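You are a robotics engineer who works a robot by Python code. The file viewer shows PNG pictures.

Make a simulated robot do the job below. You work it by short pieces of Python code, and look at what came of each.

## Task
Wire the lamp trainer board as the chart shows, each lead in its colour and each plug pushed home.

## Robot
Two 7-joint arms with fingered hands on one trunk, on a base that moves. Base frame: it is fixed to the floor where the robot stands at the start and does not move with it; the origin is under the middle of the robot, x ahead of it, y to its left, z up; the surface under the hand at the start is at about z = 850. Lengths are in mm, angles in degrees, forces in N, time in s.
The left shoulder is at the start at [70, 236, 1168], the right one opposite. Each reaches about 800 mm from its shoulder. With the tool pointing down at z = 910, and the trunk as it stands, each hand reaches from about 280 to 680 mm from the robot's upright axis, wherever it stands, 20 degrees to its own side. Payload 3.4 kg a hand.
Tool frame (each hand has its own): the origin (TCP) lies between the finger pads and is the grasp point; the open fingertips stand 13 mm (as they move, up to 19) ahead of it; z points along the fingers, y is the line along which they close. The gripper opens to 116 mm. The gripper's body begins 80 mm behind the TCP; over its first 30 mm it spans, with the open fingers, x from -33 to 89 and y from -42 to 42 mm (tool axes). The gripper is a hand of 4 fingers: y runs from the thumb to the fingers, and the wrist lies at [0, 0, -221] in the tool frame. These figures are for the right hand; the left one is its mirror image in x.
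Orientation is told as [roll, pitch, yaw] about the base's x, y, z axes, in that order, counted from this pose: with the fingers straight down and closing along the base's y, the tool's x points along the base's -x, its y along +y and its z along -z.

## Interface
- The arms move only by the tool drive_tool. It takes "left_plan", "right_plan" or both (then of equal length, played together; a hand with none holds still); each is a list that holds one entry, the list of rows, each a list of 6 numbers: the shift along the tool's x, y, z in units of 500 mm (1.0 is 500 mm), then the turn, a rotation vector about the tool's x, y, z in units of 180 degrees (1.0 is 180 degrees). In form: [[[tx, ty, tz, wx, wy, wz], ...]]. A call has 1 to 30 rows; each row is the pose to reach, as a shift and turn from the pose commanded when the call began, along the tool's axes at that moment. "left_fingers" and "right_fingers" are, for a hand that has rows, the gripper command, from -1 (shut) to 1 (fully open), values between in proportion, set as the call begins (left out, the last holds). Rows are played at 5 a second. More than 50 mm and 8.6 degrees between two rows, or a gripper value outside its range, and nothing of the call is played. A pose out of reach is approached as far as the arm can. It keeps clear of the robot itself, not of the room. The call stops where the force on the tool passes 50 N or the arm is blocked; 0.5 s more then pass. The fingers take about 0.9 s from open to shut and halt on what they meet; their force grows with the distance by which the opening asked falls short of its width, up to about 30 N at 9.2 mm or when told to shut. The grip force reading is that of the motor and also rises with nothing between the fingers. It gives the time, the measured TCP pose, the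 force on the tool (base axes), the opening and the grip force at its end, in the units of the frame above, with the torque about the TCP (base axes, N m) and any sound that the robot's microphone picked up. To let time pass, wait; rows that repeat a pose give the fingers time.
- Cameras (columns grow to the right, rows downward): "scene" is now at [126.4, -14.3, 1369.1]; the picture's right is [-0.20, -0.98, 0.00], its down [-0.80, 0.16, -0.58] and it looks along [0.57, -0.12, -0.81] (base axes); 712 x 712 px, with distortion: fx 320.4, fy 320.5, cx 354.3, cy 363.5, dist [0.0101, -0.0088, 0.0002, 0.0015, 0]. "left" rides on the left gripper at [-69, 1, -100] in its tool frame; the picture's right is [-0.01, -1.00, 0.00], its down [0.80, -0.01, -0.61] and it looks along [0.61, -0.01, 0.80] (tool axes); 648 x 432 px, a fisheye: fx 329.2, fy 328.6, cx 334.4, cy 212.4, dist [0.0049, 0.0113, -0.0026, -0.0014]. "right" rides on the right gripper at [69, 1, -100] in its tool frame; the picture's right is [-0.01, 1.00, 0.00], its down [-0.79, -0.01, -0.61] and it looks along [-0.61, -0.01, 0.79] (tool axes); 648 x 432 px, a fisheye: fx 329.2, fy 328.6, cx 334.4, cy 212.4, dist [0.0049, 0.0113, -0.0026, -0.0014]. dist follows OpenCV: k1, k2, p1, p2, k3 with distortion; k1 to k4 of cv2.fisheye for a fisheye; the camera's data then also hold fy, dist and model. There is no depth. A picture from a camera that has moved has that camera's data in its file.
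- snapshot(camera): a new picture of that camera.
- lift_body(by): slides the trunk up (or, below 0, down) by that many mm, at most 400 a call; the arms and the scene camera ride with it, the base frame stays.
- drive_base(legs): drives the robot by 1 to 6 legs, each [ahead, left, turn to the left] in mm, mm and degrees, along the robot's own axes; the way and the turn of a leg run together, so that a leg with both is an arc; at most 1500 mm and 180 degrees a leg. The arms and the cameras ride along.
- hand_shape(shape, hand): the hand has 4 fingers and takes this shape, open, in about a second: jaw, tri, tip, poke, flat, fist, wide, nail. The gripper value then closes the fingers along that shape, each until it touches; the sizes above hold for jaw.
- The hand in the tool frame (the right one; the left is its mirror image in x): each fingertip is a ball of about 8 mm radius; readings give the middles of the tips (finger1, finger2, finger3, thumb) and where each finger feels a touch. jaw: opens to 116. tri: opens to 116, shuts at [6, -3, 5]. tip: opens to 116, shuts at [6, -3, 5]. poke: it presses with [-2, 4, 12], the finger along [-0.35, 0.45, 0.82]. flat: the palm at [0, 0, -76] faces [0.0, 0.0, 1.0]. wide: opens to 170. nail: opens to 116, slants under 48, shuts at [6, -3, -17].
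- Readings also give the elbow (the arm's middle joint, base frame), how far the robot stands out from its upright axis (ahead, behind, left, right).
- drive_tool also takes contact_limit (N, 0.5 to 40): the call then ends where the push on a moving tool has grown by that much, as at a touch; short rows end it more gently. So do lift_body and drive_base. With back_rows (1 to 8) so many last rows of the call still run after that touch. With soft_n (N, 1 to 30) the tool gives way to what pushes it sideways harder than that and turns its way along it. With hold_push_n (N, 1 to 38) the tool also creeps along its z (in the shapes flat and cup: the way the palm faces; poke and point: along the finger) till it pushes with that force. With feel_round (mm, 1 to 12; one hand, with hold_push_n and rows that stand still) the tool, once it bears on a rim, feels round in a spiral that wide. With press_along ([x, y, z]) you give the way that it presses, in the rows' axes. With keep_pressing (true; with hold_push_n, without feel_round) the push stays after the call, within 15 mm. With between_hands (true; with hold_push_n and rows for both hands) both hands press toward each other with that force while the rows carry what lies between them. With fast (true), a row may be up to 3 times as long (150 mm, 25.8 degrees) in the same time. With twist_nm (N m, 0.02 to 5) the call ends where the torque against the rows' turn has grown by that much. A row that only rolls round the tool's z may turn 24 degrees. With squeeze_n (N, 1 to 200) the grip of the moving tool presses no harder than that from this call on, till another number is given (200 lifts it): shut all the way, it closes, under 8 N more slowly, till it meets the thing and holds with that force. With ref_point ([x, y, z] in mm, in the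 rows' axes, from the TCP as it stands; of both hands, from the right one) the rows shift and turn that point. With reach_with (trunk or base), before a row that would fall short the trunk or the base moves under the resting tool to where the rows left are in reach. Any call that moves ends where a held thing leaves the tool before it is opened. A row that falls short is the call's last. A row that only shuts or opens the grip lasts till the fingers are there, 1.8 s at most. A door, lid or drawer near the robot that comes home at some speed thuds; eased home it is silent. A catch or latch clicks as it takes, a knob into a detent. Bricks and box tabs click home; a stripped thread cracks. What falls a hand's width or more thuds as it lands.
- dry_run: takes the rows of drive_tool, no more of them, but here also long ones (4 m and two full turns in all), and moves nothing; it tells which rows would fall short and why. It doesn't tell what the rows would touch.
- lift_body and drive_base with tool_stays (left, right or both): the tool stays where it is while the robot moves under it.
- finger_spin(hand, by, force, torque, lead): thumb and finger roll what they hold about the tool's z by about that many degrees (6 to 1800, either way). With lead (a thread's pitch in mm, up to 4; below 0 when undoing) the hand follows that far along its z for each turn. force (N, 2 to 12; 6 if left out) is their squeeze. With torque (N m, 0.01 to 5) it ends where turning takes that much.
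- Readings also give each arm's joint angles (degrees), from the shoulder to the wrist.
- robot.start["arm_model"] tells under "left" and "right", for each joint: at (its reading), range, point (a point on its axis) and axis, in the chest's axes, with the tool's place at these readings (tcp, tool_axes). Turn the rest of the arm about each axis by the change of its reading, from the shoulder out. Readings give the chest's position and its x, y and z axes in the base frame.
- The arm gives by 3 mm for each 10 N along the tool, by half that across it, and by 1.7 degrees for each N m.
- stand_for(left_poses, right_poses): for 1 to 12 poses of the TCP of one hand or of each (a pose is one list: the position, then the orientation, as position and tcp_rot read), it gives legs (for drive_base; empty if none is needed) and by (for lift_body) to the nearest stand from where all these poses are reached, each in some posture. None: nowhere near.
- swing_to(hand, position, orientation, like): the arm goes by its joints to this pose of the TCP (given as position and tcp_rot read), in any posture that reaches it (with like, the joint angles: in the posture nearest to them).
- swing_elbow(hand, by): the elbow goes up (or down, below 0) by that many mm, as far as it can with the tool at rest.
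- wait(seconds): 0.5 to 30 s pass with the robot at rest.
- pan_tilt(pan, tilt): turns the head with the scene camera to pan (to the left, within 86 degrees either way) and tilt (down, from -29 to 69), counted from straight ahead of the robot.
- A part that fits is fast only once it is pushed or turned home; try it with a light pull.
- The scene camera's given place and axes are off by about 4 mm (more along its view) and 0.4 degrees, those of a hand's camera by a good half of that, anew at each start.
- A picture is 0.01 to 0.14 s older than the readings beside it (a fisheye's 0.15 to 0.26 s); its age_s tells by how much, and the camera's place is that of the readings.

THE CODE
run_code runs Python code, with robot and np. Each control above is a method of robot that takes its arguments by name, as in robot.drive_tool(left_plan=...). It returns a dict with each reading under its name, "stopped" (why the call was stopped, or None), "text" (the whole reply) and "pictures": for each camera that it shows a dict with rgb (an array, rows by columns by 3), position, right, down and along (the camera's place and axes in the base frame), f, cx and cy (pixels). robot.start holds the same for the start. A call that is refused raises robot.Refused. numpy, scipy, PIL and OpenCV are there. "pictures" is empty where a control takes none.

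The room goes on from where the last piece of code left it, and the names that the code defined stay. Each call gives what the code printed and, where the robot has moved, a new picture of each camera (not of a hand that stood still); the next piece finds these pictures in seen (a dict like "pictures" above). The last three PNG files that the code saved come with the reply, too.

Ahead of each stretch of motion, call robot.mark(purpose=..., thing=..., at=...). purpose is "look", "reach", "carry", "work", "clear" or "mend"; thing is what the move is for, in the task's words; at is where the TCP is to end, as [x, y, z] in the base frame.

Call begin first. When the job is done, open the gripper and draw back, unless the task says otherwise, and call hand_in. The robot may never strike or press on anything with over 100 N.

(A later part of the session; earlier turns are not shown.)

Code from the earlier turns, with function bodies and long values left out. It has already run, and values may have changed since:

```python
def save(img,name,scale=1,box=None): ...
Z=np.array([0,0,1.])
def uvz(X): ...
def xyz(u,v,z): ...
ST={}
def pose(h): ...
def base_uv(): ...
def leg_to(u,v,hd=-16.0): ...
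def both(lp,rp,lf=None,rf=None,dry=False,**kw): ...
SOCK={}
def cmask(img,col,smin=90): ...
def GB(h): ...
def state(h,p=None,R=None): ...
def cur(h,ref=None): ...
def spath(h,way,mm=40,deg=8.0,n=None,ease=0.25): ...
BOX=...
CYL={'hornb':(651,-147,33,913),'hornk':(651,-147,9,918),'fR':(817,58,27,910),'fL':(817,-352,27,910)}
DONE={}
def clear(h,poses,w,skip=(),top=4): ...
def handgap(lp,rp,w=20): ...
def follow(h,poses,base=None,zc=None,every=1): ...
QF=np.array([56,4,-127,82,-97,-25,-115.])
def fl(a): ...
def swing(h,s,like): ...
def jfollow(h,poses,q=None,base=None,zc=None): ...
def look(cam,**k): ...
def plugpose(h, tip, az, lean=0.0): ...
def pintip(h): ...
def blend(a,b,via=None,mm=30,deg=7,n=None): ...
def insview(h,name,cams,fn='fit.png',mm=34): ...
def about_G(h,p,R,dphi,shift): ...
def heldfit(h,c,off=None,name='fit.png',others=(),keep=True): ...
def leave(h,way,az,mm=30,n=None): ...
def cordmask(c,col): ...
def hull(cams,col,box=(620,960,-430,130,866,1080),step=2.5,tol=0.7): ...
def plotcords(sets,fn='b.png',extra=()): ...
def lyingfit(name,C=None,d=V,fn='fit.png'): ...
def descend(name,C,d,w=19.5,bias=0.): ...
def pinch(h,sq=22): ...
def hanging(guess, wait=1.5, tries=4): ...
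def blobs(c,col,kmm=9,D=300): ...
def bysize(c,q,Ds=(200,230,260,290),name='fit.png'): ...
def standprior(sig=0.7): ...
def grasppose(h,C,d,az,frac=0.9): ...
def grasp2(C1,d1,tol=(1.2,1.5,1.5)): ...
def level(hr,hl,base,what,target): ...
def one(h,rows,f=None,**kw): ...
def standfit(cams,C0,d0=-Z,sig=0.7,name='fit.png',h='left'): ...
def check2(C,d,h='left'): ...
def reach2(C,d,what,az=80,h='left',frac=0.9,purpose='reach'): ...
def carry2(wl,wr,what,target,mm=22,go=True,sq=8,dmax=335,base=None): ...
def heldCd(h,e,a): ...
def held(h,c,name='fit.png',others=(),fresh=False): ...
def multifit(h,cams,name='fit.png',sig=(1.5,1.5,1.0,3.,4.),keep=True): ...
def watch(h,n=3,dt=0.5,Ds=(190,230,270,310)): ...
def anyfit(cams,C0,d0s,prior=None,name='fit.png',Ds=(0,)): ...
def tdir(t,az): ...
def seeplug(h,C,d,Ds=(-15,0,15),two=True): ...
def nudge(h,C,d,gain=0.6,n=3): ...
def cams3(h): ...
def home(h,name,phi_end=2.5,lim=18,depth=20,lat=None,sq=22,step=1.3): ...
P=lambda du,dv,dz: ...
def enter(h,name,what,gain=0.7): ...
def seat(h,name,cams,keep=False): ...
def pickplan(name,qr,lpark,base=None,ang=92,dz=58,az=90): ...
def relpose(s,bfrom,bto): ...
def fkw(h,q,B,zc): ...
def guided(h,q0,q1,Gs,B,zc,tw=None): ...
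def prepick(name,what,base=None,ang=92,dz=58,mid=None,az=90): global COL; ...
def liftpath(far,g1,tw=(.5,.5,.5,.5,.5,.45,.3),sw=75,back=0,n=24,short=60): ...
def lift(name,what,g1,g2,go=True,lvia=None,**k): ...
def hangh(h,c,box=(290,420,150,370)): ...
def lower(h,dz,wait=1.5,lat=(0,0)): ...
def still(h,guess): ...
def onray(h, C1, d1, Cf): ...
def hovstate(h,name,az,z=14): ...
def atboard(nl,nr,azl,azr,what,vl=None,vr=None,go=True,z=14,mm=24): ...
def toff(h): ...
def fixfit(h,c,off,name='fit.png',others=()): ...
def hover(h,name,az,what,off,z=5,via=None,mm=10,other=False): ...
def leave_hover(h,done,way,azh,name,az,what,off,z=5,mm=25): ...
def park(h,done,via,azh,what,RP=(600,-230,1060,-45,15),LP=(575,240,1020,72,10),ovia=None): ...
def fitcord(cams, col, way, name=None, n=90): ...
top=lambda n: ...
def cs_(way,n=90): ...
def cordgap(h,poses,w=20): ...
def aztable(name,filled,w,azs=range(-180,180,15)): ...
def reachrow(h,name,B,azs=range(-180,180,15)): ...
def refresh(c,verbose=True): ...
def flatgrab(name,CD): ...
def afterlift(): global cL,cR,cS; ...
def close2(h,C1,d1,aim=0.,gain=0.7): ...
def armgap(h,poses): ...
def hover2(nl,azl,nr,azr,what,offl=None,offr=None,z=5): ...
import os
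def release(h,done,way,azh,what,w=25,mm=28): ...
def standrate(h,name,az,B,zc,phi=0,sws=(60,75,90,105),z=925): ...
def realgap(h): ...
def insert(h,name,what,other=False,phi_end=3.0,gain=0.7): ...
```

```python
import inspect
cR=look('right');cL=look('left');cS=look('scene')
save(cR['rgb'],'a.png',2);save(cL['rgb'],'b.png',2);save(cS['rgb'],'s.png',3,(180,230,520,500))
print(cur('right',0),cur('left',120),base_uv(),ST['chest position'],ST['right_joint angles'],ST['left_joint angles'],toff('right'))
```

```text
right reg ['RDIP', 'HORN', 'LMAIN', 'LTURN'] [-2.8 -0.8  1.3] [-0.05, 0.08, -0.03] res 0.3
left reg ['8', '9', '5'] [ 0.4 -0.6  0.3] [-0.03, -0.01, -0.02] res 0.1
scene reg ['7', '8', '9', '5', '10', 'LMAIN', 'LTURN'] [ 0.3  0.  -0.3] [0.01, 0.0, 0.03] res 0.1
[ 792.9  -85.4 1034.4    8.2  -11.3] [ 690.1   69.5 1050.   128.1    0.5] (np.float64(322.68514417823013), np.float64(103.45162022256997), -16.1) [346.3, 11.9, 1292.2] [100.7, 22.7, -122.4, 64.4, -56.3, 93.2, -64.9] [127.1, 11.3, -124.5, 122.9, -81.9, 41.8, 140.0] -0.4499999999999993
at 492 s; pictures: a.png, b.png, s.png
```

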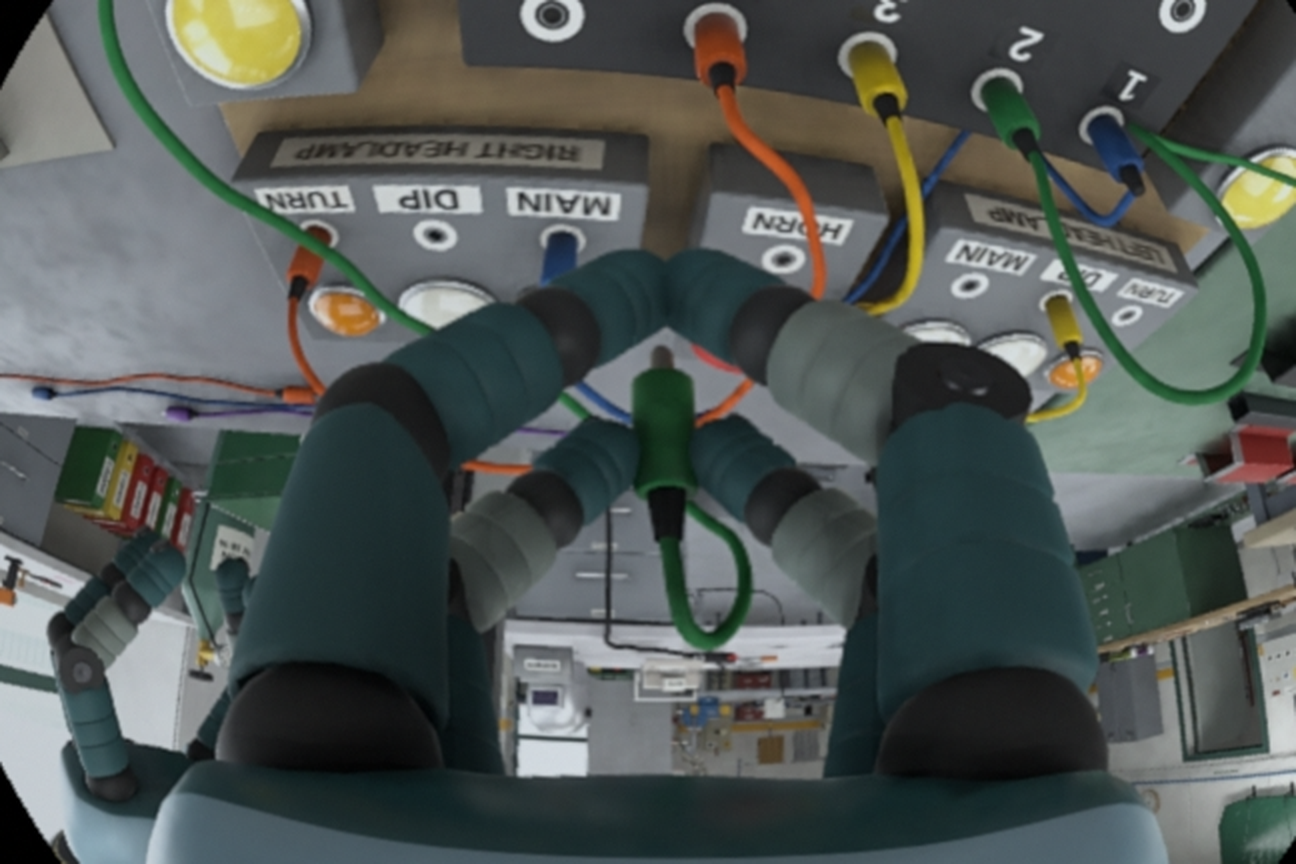

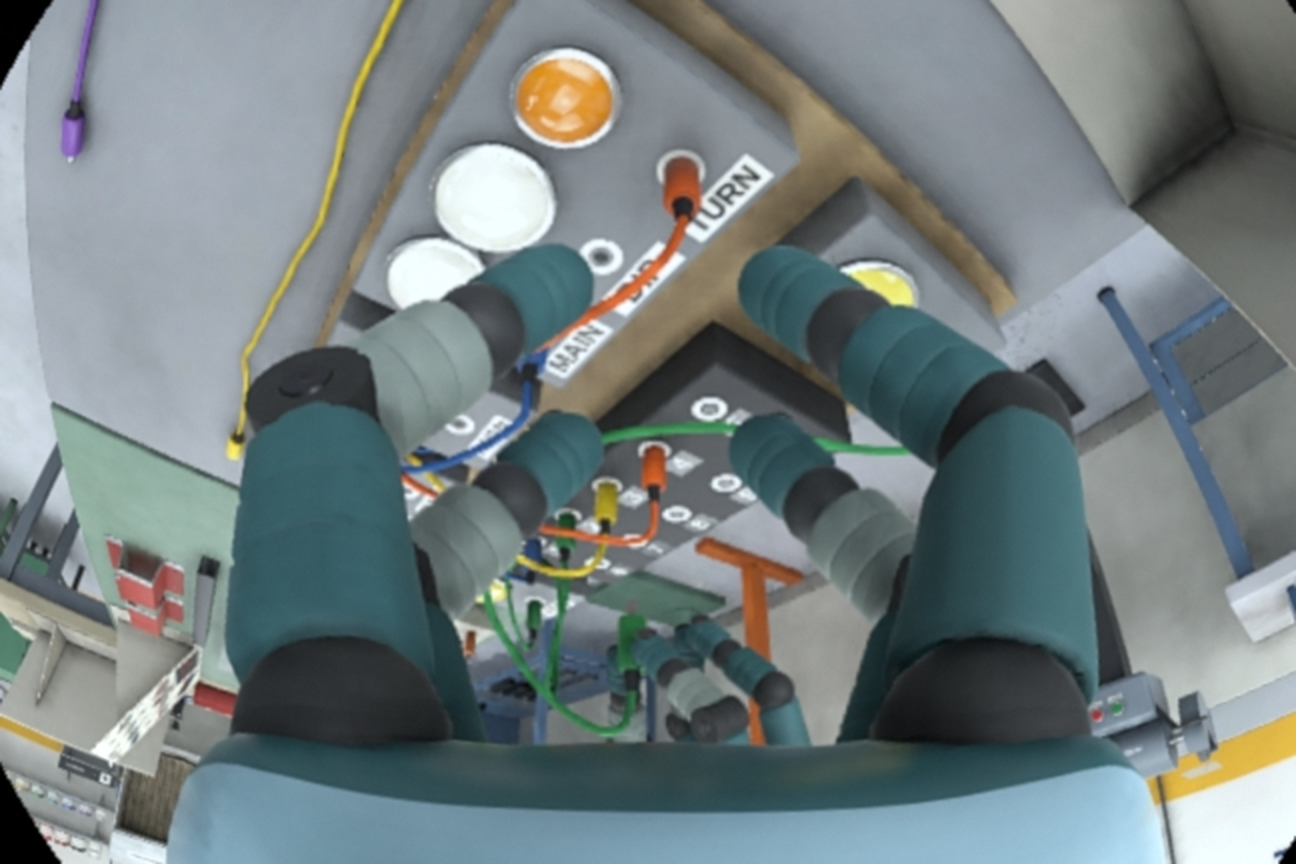

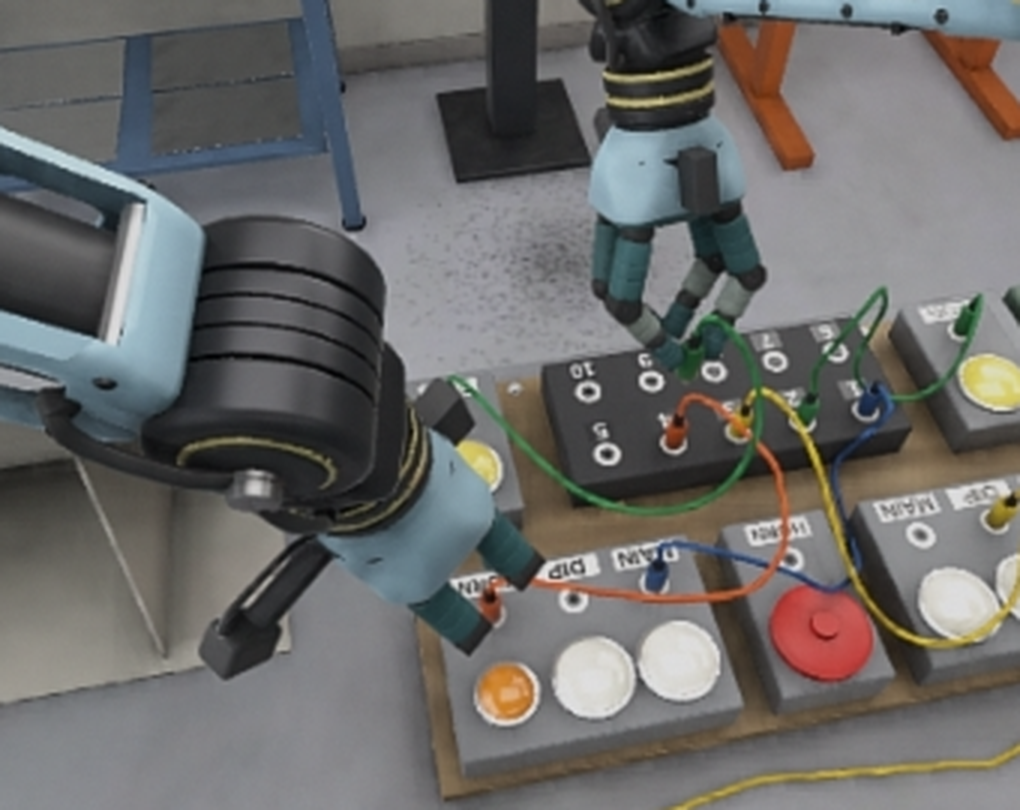

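```python
def hover(h,name,az,what,off,z=5,via=None,mm=10,other=False,lean=0.,go=True):
    tg=plugpose(h,xyz(*SOCK[name])+Z*z,az,lean)
    if via=='auto': via=[(tg[0]+Z*45,tg[1])]
    rows=blend(pose(h),tg,via,mm=mm,deg=6)+[tg,tg];print(len(rows),state(h,*tg),clear(h,rows,14,top=3),follow(h,rows))
    t=(both(rows,None,dry=True) if h=='left' else both(None,rows,dry=True)).split('\n')[0];print(t)
    o='left' if h=='right' else 'right';print(handgap(*((rows,[pose(o)]*len(rows)) if h=='left' else ([pose(o)]*len(rows),rows))))
    if not go or not t.startswith('every'): print('NOT MOVED');return
    robot.mark(purpose='carry',thing=what,at=fl(tg[0]))
    r=one(h,rows);print(r['stopped'],'touch off',toff(h));cs=[look(h),look(o,verbose=False),look('scene',verbose=False)]
    if off is None: multifit(h,cs[:2],name=None)
    else: fixfit(h,cs[0],off,None)
    return insview(h,name,cs)
multifit('right',[cR,cL],name='fit.png',keep=False)
what='green lead, plug for socket 5'
hover('right','5',22,what,-0.6,z=8,via='auto',mm=16,lean=3,go=False)
```

```text
right multi [-0.4 -0.4 -1.9] [10.9 -1.9] ([31, 31], 33.5)
10 [812.9 -48.3 936.   22.1  -9.4] [(10.8, 'fuse', 'Atip', 9), (20.9, 'plug4', 'Bfin', 9), (36.7, 'fogR', 'Afin', 9)] end q [  85.    4. -125.   42.  -63.   88.  -79.] elbow [ 665. -130. 1255.] maxerr 0.0 min margin 21 low elbow 1255
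every row is in reach
(119, 'Btip', 'Bfin', 3)
NOT MOVED
at 492 s; pictures: scene, fit.png
```

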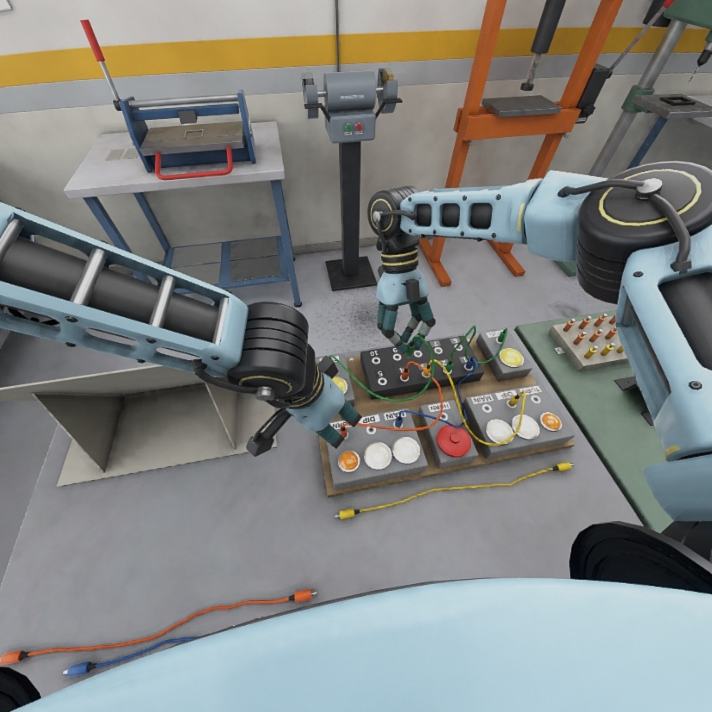

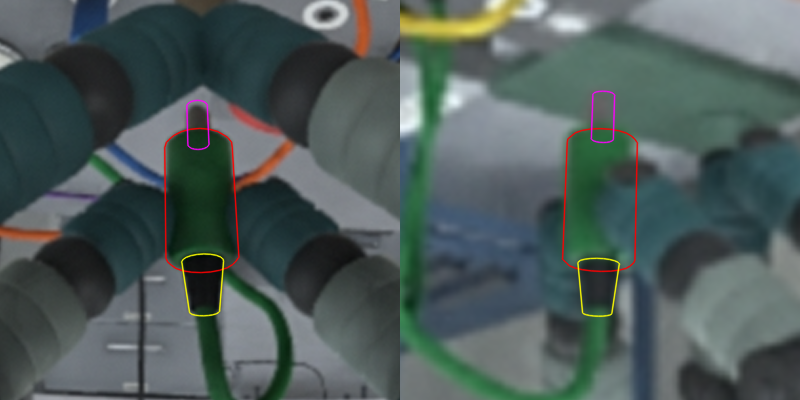

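```python
multifit('right',[cR,cL],name=None)
hover('right','5',22,what,None,z=6,via='auto',mm=16,lean=3)
```

```text
right multi [-0.4 -0.4 -1.9] [10.9 -1.9] ([31, 31], 33.5)
10 [812.8 -48.4 934.   22.1  -7.9] [(9.7, 'fuse', 'Atip', 9), (20.3, 'plug4', 'Bfin', 7), (36.0, 'fogR', 'Afin', 7)] end q [  86.    6. -125.   45.  -63.   86.  -78.] elbow [ 666. -138. 1260.] maxerr 0.0 min margin 22 low elbow 1260
every row is in reach
(119, 'Btip', 'Bfin', 3)
None touch off -0.3999999999999986
right reg ['6', '7', '8', '9', '10'] [-2.1 -1.5  0.5] [-0.04, 0.01, 0.0] res 0.2
right multi [-0.8 -0.4 -1.8] [10.1 -2.2] ([29, 32], 60.8)
tip - socket [-1.7  1.8  5.5] lean [2.1 1.1]
at 494 s; pictures: scene, right, fit.png
```

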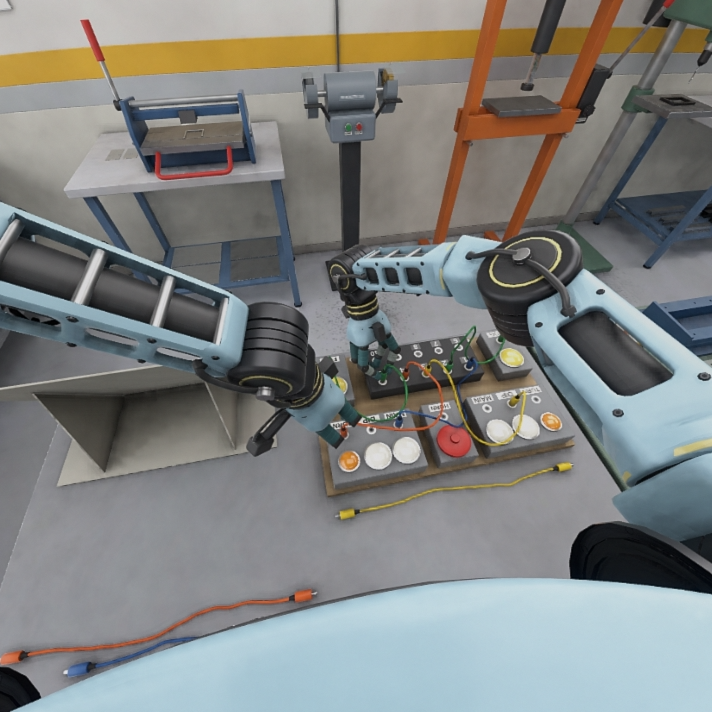

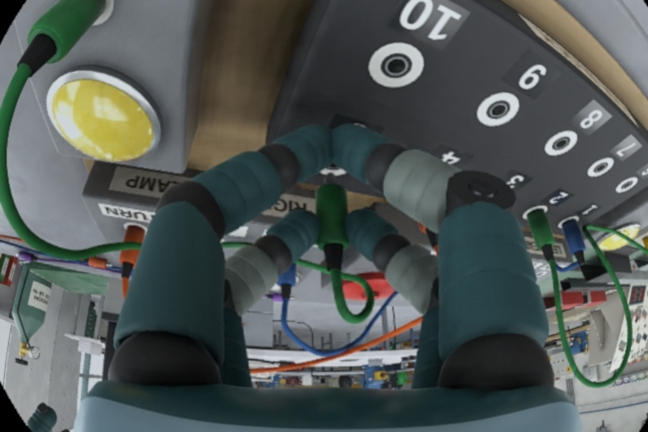

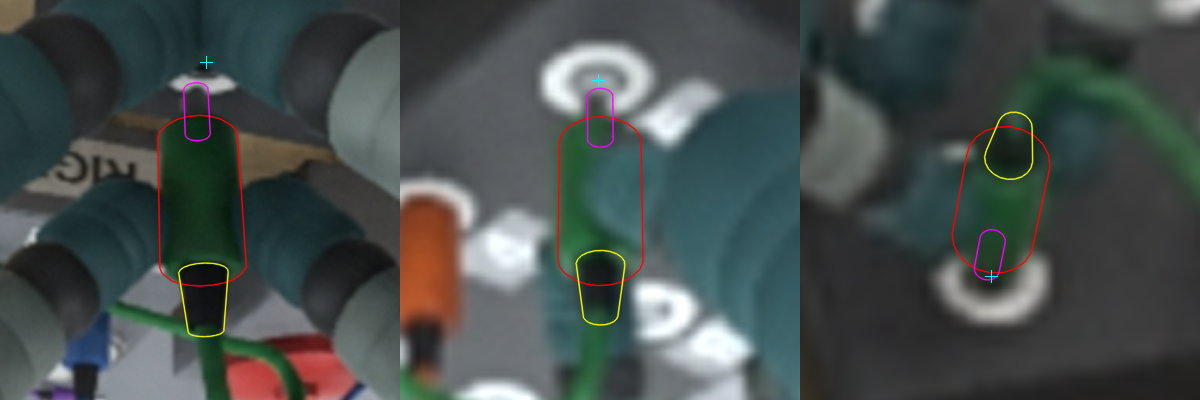

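```python
ok=insert('right','5',what,other=True,phi_end=4,gain=0.7)
```

```text
stopped stopped in row 9 (right hand): the force on the tool changed by as much as was asked; the commanded pose now lies on the row's line, as far along as the tool got clock 496.6 base [322.7 103.5 -16.1] chest z 1292.7
right [816.3 -50.2 925.9  22.1  -7.7] F [-1.1  0.5  0.4] w 3.0 g 8.1 q [86.0, 7.6, -123.5, 46.8, -64.9, 85.4, -77.3] el [ 671. -141. 1257.] tips [[19.3, 5.5, 2.2], [-17.9, 10.5, 4.2], [-18.1, -12.6, 3.6], [19.2, -5.0, 2.8]]
  > right_touch: [-, [-20.4, 6.2, 4.9], [-19.6, -7.1, 5.0], -]
  > stops so far: 1
  > stopped in row 9 (right hand): the force on the tool changed by as much as was asked; the commanded pose now lies on the row's line, as far along as the tool got
right reg ['6', '7', '8', '9', '10'] [-2.2 -0.7 -0. ] [0.0, 0.0, 0.04] res 0.3
tip - socket [ 1.1 -0.6 -2.9]
right multi [-0.9 -0.7 -2.2] [10.5 -4.4] ([26, 30], 47.0)
hold point to axis [0.2 0.9 0. ] tip [ 0.7  0.8 -2.5]
stopped stopped in row 15 (right hand): the force on the tool changed by as much as was asked; the commanded pose now lies on the row's line, as far along as the tool got clock 500.2 base [322.7 103.5 -16.1] chest z 1290.3
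right [818.  -46.8 918.2  22.2   3.3] F [0.2 0.7 5.1] w 3.9 g 22.2 q [91.5, 17.3, -124.2, 67.2, -71.0, 71.2, -67.9] el [ 663. -186. 1282.] tips [[18.8, 4.9, 3.7], [-19.2, 9.3, 4.2], [-18.5, -10.6, 4.0], [18.4, -3.8, 3.0]]
  > right_touch: [-, [-19.6, 6.5, 4.2], [-19.8, -7.5, 4.3], -]
  > heard: snap
  > stops so far: 1
  > stopped in row 15 (right hand): the force on the tool changed by as much as was asked; the commanded pose now lies on the row's line, as far along as the tool got
right reg ['6', '7', '8', '9', '10'] [-1.7 -0.6  1.9] [-0.11, 0.01, 0.06] res 0.3
G over face 16.99873015377341
snap True
at 500 s; pictures: scene, right, b.png, fit.png, a.png
```

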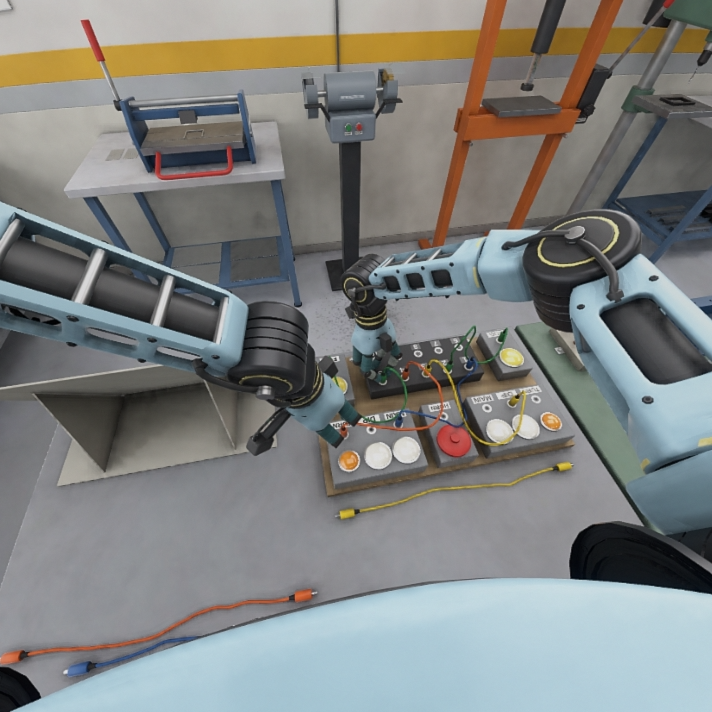

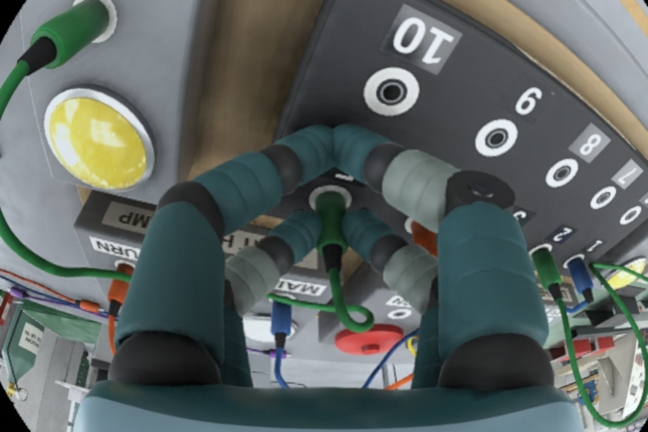

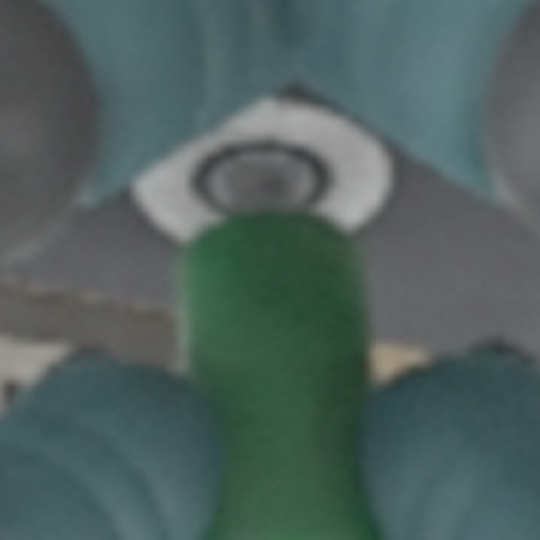

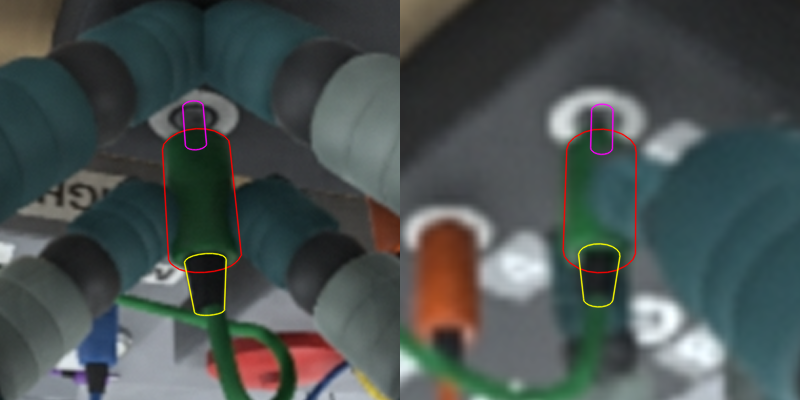

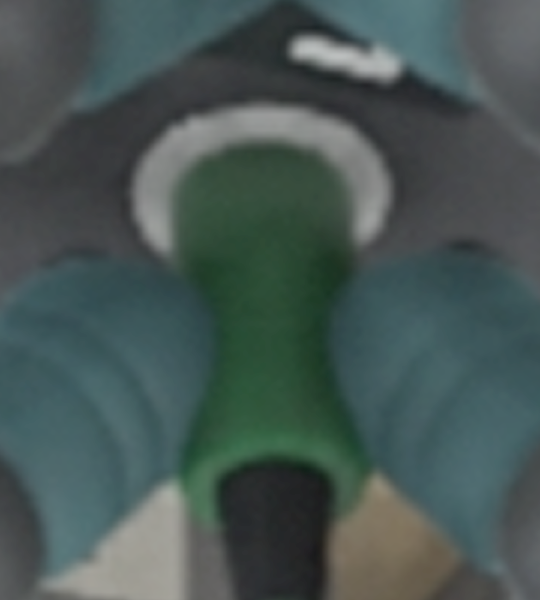

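```python
base_=list(DONE)+['5']
print('az      '+''.join('%4d'%a for a in range(-180,180,15)))
for nm,extra in (('7',[]),('7',['6','LMAIN']),('LTURN',[]),('LTURN',['6','LMAIN']),('6',[]),('6',['7','LTURN']),('LMAIN',[]),('LMAIN',['7','LTURN']),('8',['6','7']),('RDIP',[]),('10',['8']),('HORN',['LMAIN'])):
    for w in (14,22):
        print('%-6s%2d'%(nm,w)+aztable(nm,base_+extra,w),extra)
print(BOX,CYL)
```

```text
az      -180-165-150-135-120-105 -90 -75 -60 -45 -30 -15   0  15  30  45  60  75  90 105 120 135 150 165
7     14   3   2  -6  -6   6   5   4  16  23  26  34  41  45  41  34  26  23  16   4   5   6  -6  -6   2 []
7     22   2   4  -6  -8   5   4   3  15  21  25  33  41  46  41  33  25  21  15   3   4   5  -8  -6   4 []
7     14   3   2  -6  -6 -11  -3   4  -3 -11  -5   6   2   4  11  19  24  23  16   4   5   6  -6  -6   2 ['6', 'LMAIN']
7     22   2   0  -6  -8 -11  -2   3  -2 -11  -7   5   0   2   9  17  23  21  15   3   4   5  -8  -6   4 ['6', 'LMAIN']
LTURN 14  -5  -5  -5  -5   2  11  11  11  13  16  19  15   8   6   6  -7  -8   0   8   0  -8  -7  -5  -5 []
LTURN 22  -5  -5  -5  -5  -1   8   7   8  10  14  18  13   6   5   5  -8  -8   1   7   1  -8  -8  -5  -5 []
LTURN 14  -5  -5  -5  -5   2  11  11  11  13  16  19  15   8   6   6  -7  -8   0   8   0  -8  -7  -5  -5 ['6', 'LMAIN']
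LTURN 22  -5  -5  -5  -5  -1   8   7   8  10  14  18  13   6   5   5  -8  -8   1   7   1  -8  -8  -5  -5 ['6', 'LMAIN']
6     14   3   2  -6  -6   6   8  10  17  25  28  34  41  45  41  34  26  23  16   4   5   6  -6  -6   2 []
6     22   2   4  -6  -8   5   7   9  15  24  27  33  41  46  41  33  25  21  15   3   4   5  -8  -6   4 []
6     14   3   2  -6  -6   6   8  10  17  25  24  19  11   4   2   6  -5 -11  -3   4  -3 -11  -6  -6   2 ['7', 'LTURN']
6     22   2   4  -6  -8   5   7   9  15  24  23  17  10   2   0   5  -7 -11  -2   3  -2 -11  -8  -6   0 ['7', 'LTURN']
LMAIN 14  -5  -5  -5  -7  -8   0   8   0  -8  -7   6   6   8  14  18  15  12  11  10  10   0  -5  -5  -5 []
LMAIN 22  -5  -5  -5  -8  -8   1   6   1  -8  -8   5   5   6  13  17  13  10   8   7   7  -2  -5  -5  -5 []
LMAIN 14  -5  -5  -5  -7  -8   0   8   0  -8  -7   6   6   8  14  18  15  12  11  10  10   0  -5  -5  -5 ['7', 'LTURN']
LMAIN 22  -5  -5  -5  -8  -8   1   6   1  -8  -8   5   5   6  13  17  13  10   8   7   7  -2  -5  -5  -5 ['7', 'LTURN']
8     14   3   2  -6  -6 -11  -3   4  -3 -11  -5   6   2   4  11  19  24  23  16   4   5   6  -6  -6   2 ['6', '7']
8     22   2   0  -6  -8 -11  -2   3  -2 -11  -7   5   1   2  10  17  23  21  15   3   4   5  -8  -6   4 ['6', '7']
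RDIP  14  -5  -5  -5  -7  -8   0   8   0  -8  -7   6   6   8   6   6  -7  -8   0   8   0  -8  -7  -5  -5 []
RDIP  22  -5  -5  -5  -8  -8   1   6   1  -8  -8   5   5   6   5   5  -8  -8   1   6   1  -8  -8  -5  -5 []
10    14   3   2  -6  -6   6   5   4  16  23  23  30  41  44  41  34  28  25  17  10   8   6  -6  -6   2 ['8']
10    22   2   4  -6  -8   5   4   3  15  21  22  28  41  44  41  33  27  24  15   9   7   5  -8  -6   4 ['8']
HORN  14  -9  -9  -9  -9  -5   3   2   3   5   7  11  14  18  14  10   7   4   3   2   2  -6  -9  -9  -9 ['LMAIN']
HORN  22  -9  -9  -9  -9  -9   0   0   0   2   5  10  15  19  14   9   5   2   0   0   0  -9  -9  -9  -9 ['LMAIN']
{'table': (367, 915, -440, 655, 800, 849.5), 'bench': (360, 930, -1500, -450, 800, 853.0), 'plate': (608, 910, -402, 106, 800, 866), 'hlR': (617, 739, -85, 90, 800, 901), 'horn': (617, 739, -184, -110, 800, 901), 'hlL': (617, 739, -385, -209, 800, 901), 'fuse': (790, 903, -276, -18, 800, 901), 'fogR': (780, 903, 21, 93, 800, 901), 'fogL': (780, 903, -387, -315, 800, 901), 'standplate': (728, 915, 194, 610, 800, 855)} {'hornb': (651, -147, 33, 913), 'hornk': (651, -147, 9, 918), 'fR': (817, 58, 27, 910), 'fL': (817, -352, 27, 910), 'lamp58': (651, 58, 26, 909), 'lamp3': (651, 3, 26, 909), 'lamp-52': (651, -52, 26, 909), 'lamp-242': (651, -242, 26, 909), 'lamp-297': (651, -297, 26, 909), 'lamp-352': (651, -352, 26, 909)}
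at 500 s; pictures: none, as the robot has not moved
```

```python
b=base_uv();db=np.array([b[0]-266,b[1]+119,0,0,0])
for RP in [(520,-100,1020,45,40),(500,-60,1010,55,50)]:
    via=[[822,-40,990,22,3],[740,0,1040,30,15]]
    a=leave('right',via+[np.array(RP)+db],22,mm=36);print(len(a),follow('right',a),clear('right',a[2:],25,top=3),armgap('right',a))
    qr=jfollow('right',a)[-1][0]
    LP=np.array((540,240,1020,72,10))+db
    c=spath('left',[cur('left',120),[620,190,1050,110,3],LP],n=len(a));print(follow('left',c),clear('left',c,25,top=2),armgap('left',c),handgap(c,a))
    pickplan('bB_L',qr,LP)
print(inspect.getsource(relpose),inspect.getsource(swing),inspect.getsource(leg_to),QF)
```

```text
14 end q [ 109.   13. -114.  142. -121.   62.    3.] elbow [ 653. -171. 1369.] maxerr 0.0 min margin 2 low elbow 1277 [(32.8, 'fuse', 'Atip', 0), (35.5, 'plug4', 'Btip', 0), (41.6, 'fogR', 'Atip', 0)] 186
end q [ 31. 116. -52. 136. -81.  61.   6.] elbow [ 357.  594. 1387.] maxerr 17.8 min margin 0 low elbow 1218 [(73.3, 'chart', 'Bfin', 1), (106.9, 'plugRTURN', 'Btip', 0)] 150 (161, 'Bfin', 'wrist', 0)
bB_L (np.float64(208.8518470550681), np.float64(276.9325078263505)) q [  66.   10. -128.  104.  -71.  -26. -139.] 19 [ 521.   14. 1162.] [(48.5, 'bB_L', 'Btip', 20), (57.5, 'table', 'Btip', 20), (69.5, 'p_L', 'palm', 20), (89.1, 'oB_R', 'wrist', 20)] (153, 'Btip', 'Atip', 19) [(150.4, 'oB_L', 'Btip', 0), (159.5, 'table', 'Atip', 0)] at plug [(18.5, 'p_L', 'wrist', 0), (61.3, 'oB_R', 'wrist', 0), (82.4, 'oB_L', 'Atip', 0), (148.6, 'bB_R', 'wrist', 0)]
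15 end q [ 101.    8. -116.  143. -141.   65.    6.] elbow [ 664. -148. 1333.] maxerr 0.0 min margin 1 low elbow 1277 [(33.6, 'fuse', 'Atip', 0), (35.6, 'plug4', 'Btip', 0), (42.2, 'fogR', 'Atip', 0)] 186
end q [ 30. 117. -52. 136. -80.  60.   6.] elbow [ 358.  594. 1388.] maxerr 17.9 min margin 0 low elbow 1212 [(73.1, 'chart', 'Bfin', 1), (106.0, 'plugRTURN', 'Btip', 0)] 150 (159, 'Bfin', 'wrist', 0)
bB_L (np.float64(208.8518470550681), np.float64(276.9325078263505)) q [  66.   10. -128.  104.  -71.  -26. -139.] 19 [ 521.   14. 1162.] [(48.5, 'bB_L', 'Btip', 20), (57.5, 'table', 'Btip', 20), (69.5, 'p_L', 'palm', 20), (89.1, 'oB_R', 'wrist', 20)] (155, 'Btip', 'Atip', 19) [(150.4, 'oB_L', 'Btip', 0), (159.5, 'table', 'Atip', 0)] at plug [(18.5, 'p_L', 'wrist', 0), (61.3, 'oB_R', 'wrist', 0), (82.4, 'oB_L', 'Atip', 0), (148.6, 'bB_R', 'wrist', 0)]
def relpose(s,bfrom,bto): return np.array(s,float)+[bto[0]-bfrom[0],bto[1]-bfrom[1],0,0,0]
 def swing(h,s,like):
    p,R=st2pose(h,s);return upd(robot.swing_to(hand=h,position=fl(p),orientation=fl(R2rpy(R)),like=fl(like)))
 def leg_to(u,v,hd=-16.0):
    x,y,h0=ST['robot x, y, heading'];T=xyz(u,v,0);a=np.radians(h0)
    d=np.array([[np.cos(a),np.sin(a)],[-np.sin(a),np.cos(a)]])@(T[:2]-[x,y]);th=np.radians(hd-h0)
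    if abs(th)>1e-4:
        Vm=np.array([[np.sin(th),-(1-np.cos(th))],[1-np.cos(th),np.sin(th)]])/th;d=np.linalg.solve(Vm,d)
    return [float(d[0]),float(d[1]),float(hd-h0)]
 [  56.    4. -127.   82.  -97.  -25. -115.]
at 500 s; pictures: none, as the robot has not moved
```

```python
for RP,LP,ov in [((580,-120,1020,45,35),(575,240,1020,72,10),[[635,200,1045,110,3]]),((570,-70,1010,45,35),(585,200,1000,75,10),[[640,190,1035,110,3]])]:
    via=[[822,-40,990,22,3],[760,-5,1035,30,12]]
    a=leave('right',via+[np.array(RP)+db],22,mm=36);print(len(a),follow('right',a),clear('right',a[2:],25,top=5),armgap('right',a))
    qr=jfollow('right',a)[-1][0]
    LP=np.array(LP)+db
    c=spath('left',[cur('left',120)]+ov+[LP],n=len(a));print(follow('left',c),clear('left',c,25,top=2),armgap('left',c),handgap(c,a))
    print(both(c,a,dry=True)[:300])
    pickplan('bB_L',qr,LP)
```

```text
12 end q [ 111.   21. -116.  133. -109.   56.  -18.] elbow [ 644. -209. 1373.] maxerr 0.0 min margin 11 low elbow 1277 [(33.6, 'fuse', 'Atip', 0), (35.6, 'plug4', 'Btip', 0), (42.2, 'fogR', 'Atip', 0), (43.0, 'plugRFOG', 'Afin', 0), (52.7, 'fR', 'Atip', 0)] 175
end q [ 123.  106. -129.  129.  -96.   90.    8.] elbow [ 359.  608. 1246.] maxerr 2.8 min margin 0 low elbow 1246 [(66.5, 'chart', 'Bfin', 1), (108.3, 'plugRTURN', 'Btip', 0)] 125 (164, 'Bfin', 'wrist', 0)
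left hand would fall short: row 5, 6, 7 (row 5: joint 4 at its end (1 is at the shoulder); short by 35.0 mm and 5.0 degrees; another posture of the arm reaches the last pose; with reach_with the robot looks for a place from which the rows are in reach)
left fingertips at the last pose, as now bent (
bB_L (np.float64(208.8518470550681), np.float64(276.9325078263505)) q [  66.   10. -128.  104.  -71.  -26. -139.] 19 [ 521.   14. 1162.] [(48.5, 'bB_L', 'Btip', 20), (57.5, 'table', 'Btip', 20), (69.5, 'p_L', 'palm', 20), (89.1, 'oB_R', 'wrist', 20)] (165, 'Btip', 'Atip', 19) [(151.9, 'oB_L', 'Btip', 0), (159.5, 'table', 'Atip', 0)] at plug [(18.5, 'p_L', 'wrist', 0), (61.3, 'oB_R', 'wrist', 0), (82.4, 'oB_L', 'Atip', 0), (148.6, 'bB_R', 'wrist', 0)]
14 end q [ 109.    9. -115.  126. -108.   56.  -12.] elbow [ 656. -151. 1369.] maxerr 0.0 min margin 18 low elbow 1277 [(31.3, 'fuse', 'Atip', 0), (35.4, 'plug4', 'Btip', 0), (40.4, 'fogR', 'Atip', 0), (41.7, 'plugRFOG', 'Afin', 0), (51.5, 'fR', 'Atip', 0)] 167
end q [ 132.   99. -144.  131.  -98.   83.   20.] elbow [ 389.  612. 1255.] maxerr 0.0 min margin 0 low elbow 1255 [(62.7, 'chart', 'palm', 13), (103.1, 'plugRTURN', 'Btip', 0)] 105 (157, 'Btip', 'palm', 0)
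every row is in reach
left fingertips at the last pose, as now bent (base frame): [[736.0, 272.0, 996.0], [716.0, 239.0, 1000.0], [751.0, 218.0, 1000.0], [771.0, 250.0, 996.0]]
right fingertips at the last pose, as now bent (base frame): [[678.0, -15.0, 1022.0], [650.0, -37.0, 1007.0], [640.0, -19.0
bB_L (np.float64(208.8518470550681), np.float64(276.9325078263505)) q [  66.   10. -128.  104.  -71.  -26. -139.] 19 [ 521.   14. 1162.] [(48.5, 'bB_L', 'Btip', 20), (57.5, 'table', 'Btip', 20), (69.5, 'p_L', 'palm', 20), (89.1, 'oB_R', 'wrist', 20)] (122, 'Btip', 'Atip', 18) [(130.6, 'oB_L', 'Btip', 0), (139.2, 'table', 'Atip', 0)] at plug [(18.5, 'p_L', 'wrist', 0), (61.3, 'oB_R', 'wrist', 0), (82.4, 'oB_L', 'Atip', 0), (148.6, 'bB_R', 'wrist', 0)]
at 500 s; pictures: scene
```

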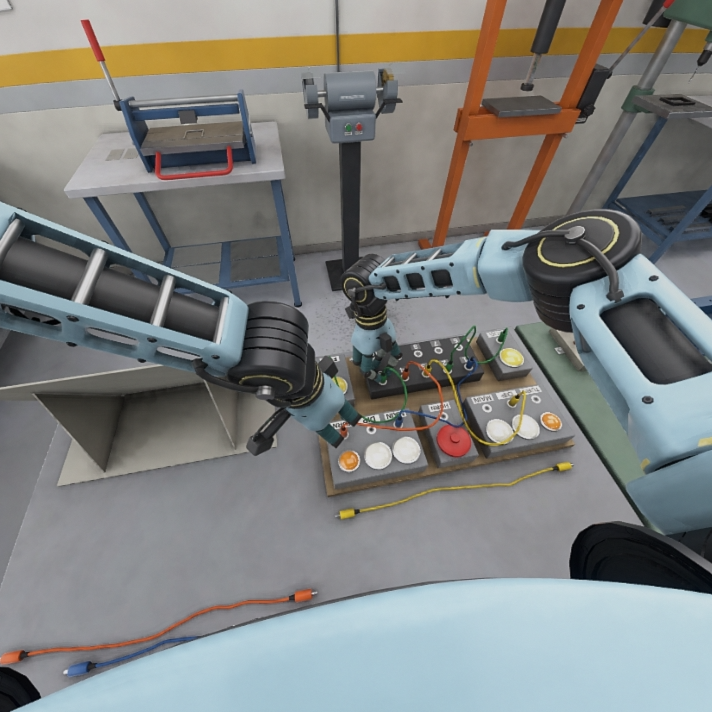

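```python
RP=(570,-70,1010,45,35);via=[[822,-40,990,22,3],[760,-5,1035,30,12]]
a=leave('right',via+[np.array(RP)+db],22,mm=36)
for LP,ov in [((590,200,985,75,5),[[660,180,1010,108,0]]),((590,210,975,72,0),[[665,170,1005,105,0]]),((595,190,980,80,0),[[670,170,1005,110,-3]])]:
    LP=np.array(LP)+db
    c=spath('left',[cur('left',120)]+ov+[LP],n=len(a));print(follow('left',c),clear('left',c,25,top=3),armgap('left',c),handgap(c,a),cordgap('left',c))
    print([j[0].round().astype(int).tolist() for j in jfollow('left',c)][::3])
    print(both(c,a,dry=True).split('\n')[0])
```

```text
end q [ 128.   97. -144.  126.  -93.   78.   15.] elbow [ 394.  612. 1261.] maxerr 0.0 min margin 0 low elbow 1261 [(58.6, 'chart', 'palm', 13), (95.3, 'plugRTURN', 'Btip', 0), (113.2, 'lamp58', 'Btip', 2)] 84 (151, 'Btip', 'Bprox', 0) {'y3': (268, 'Btip'), 'b1': (142, 'Btip'), 'g2': (313, 'Btip'), 'o4': (68, 'Btip')}
[[127, 17, -129, 127, -85, 39, 134], [129, 31, -141, 136, -92, 34, 114], [127, 57, -147, 138, -91, 45, 78], [127, 80, -147, 134, -91, 62, 45], [128, 96, -144, 127, -93, 76, 19]]
every row is in reach
end q [ 126.   97. -144.  120.  -87.   75.    5.] elbow [ 395.  613. 1263.] maxerr 0.0 min margin 0 low elbow 1263 [(49.5, 'chart', 'wrist', 13), (92.9, 'plugRTURN', 'Btip', 0), (107.6, 'lamp58', 'Btip', 2)] 68 (148, 'Btip', 'Bprox', 0) {'y3': (266, 'Btip'), 'b1': (140, 'Btip'), 'g2': (311, 'Btip'), 'o4': (66, 'Btip')}
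[[126, 17, -128, 126, -84, 39, 132], [127, 32, -141, 134, -90, 34, 106], [125, 57, -147, 135, -89, 44, 69], [124, 80, -147, 131, -88, 60, 35], [126, 95, -145, 122, -87, 73, 9]]
every row is in reach
end q [ 126.   97. -144.  124.  -88.   73.   17.] elbow [ 396.  613. 1263.] maxerr 0.0 min margin 0 low elbow 1263 [(56.6, 'chart', 'wrist', 13), (92.8, 'plugRTURN', 'Btip', 1), (106.8, 'lamp58', 'Btip', 2)] 75 (148, 'Btip', 'Bprox', 0) {'y3': (266, 'Btip'), 'b1': (139, 'Btip'), 'g2': (310, 'Btip'), 'o4': (65, 'Btip')}
[[127, 17, -129, 127, -87, 38, 135], [128, 31, -143, 135, -97, 30, 117], [124, 58, -147, 136, -93, 42, 79], [124, 81, -147, 132, -89, 57, 45], [126, 95, -145, 125, -88, 71, 20]]
every row is in reach
at 500 s; pictures: scene
```

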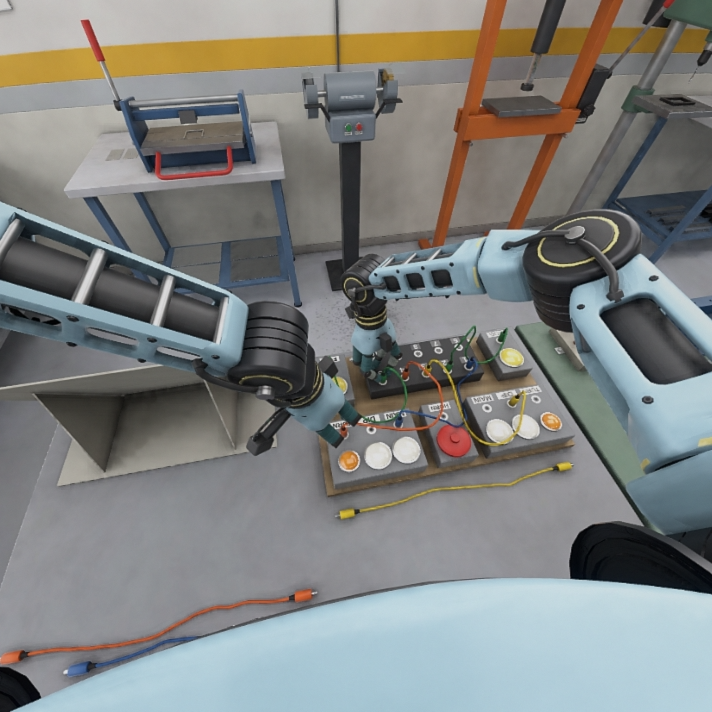

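```python
out=park('right','5',via,22,'green lead, plug in socket 5',RP=RP,LP=(590,200,985,75,5),ovia=[[660,180,1010,108,0]])
if out:
    cS,cL,cR=out;save(cS['rgb'],'s.png',4,(280,290,560,490));refresh(cS);print(realgap('left'));pickplan('bB_L',ST['right_joint angles'],cur('left',72))
```

```text
14 [(18.3, 'plug5', 'Btip', 0), (29.6, 'fuse', 'Atip', 0), (36.8, 'plug4', 'Btip', 0)] [(58.6, 'chart', 'palm', 13), (96.0, 'plugRTURN', 'Btip', 0)] (154, 'Btip', 'Bprox', 0) every row is in reach
stopped None clock 504.2 base [322.7 103.5 -16.1] chest z 1290.8
left [650.  420.6 982.2  75.1   4.7] F [ 0.5  0.  -0.8] w 25.5 g 0.1 q [108.1, 94.0, -125.2, 126.4, -91.6, 73.7, 16.4] el [ 401.  616. 1277.] tips [[-18.8, 20.6, 4.7], [18.5, 19.8, 3.5], [19.2, -20.8, 4.2], [-19.2, -20.8, 5.3]]
right [ 626.6  150.4 1009.    45.1   35.2] F [0.4 0.  0.5] w 24.2 g 0.0 q [111.0, 9.4, -115.8, 127.9, -109.3, 54.8, -9.7] el [ 657. -149. 1379.] tips [[18.8, 20.2, 5.1], [-19.2, 21.1, 4.9], [-18.3, -20.2, 4.6], [18.7, -19.6, 5.3]]
  > stops so far: 1
scene reg ['LMAIN', 'LTURN'] [ 0.3  0.3 -0. ] [0.02, -0.02, 0.03] res 0.0
left no sockets seen
right no sockets seen
oB_L [-1.1  3.2] [474.8 602.1 857. ] az 89
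oB_R [-1.   3.9] [469.8 169.  857. ] az -92
bB_L [0.4 0.6] [444.2 497.5 857. ] az 89
bB_R [ 0.5 -8.8] [443.9  54.6 857. ] az -84
p_L [-1.6 11.7] [417.7 332.9 857. ] az 82
p_R [-7.5 -4.9] [ 411.2 -117.5  857. ] az -113
yB_L [ 0.3 -1. ] [574.5  75.8 857. ] az 90
yB_R [ 0.1 -1.4] [ 576.3 -359.6  857. ] az -89
(81, array([ 664.,  479., 1201.]), array([ 401.,  616., 1277.]))
bB_L (np.float64(208.8518470550681), np.float64(276.9325078263505)) q [  65.   10. -128.  103.  -71.  -26. -139.] 19 [ 521.   14. 1162.] [(48.5, 'bB_L', 'Btip', 20), (57.5, 'table', 'Btip', 20), (69.5, 'p_L', 'palm', 20), (89.1, 'oB_R', 'wrist', 20)] (121, 'Btip', 'Atip', 19) [(115.8, 'oB_L', 'Btip', 0), (118.2, 'table', 'Atip', 0)] at plug [(18.5, 'p_L', 'wrist', 0), (61.3, 'oB_R', 'wrist', 0), (82.4, 'oB_L', 'Atip', 0), (148.6, 'bB_R', 'wrist', 0)]
at 504 s; pictures: scene, right, left, s.png
```

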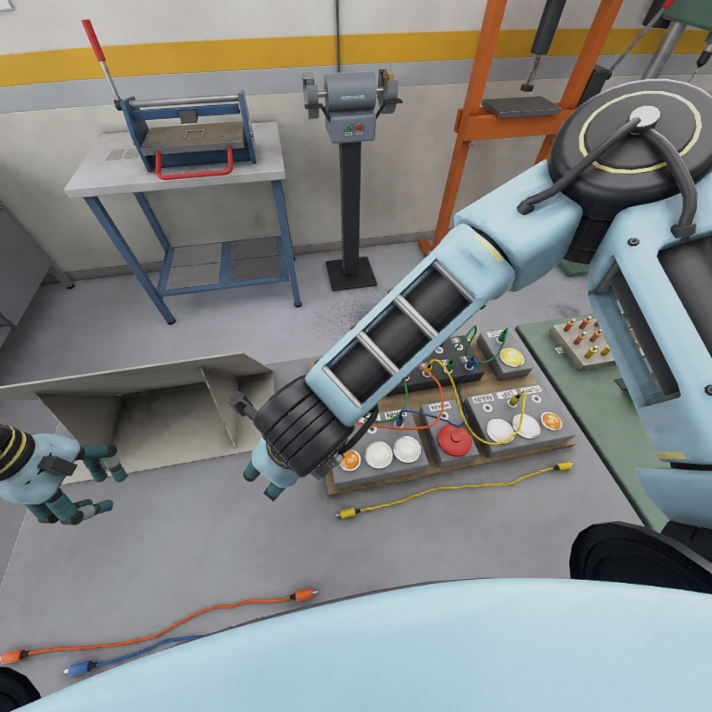

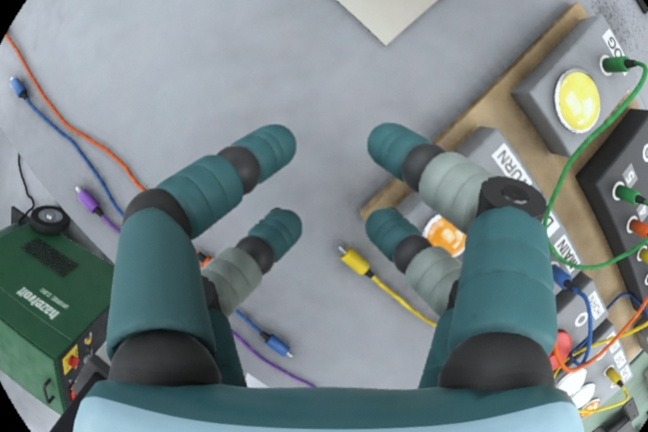

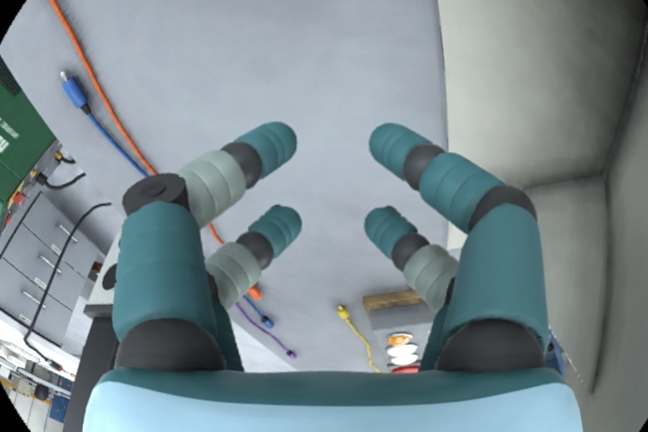

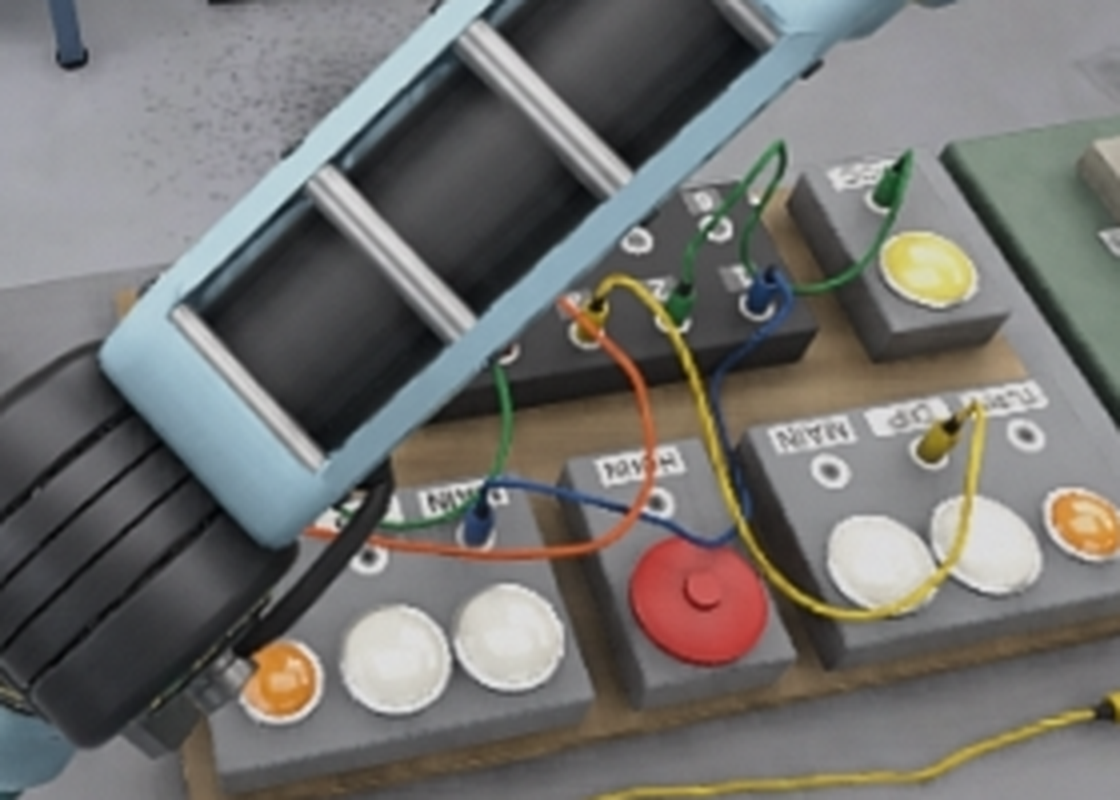

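```python
m=cmask(cL,'o') if 'c'==list(inspect.signature(cmask).parameters)[0] else None
```

```text
at 504 s; pictures: none, as the robot has not moved
```

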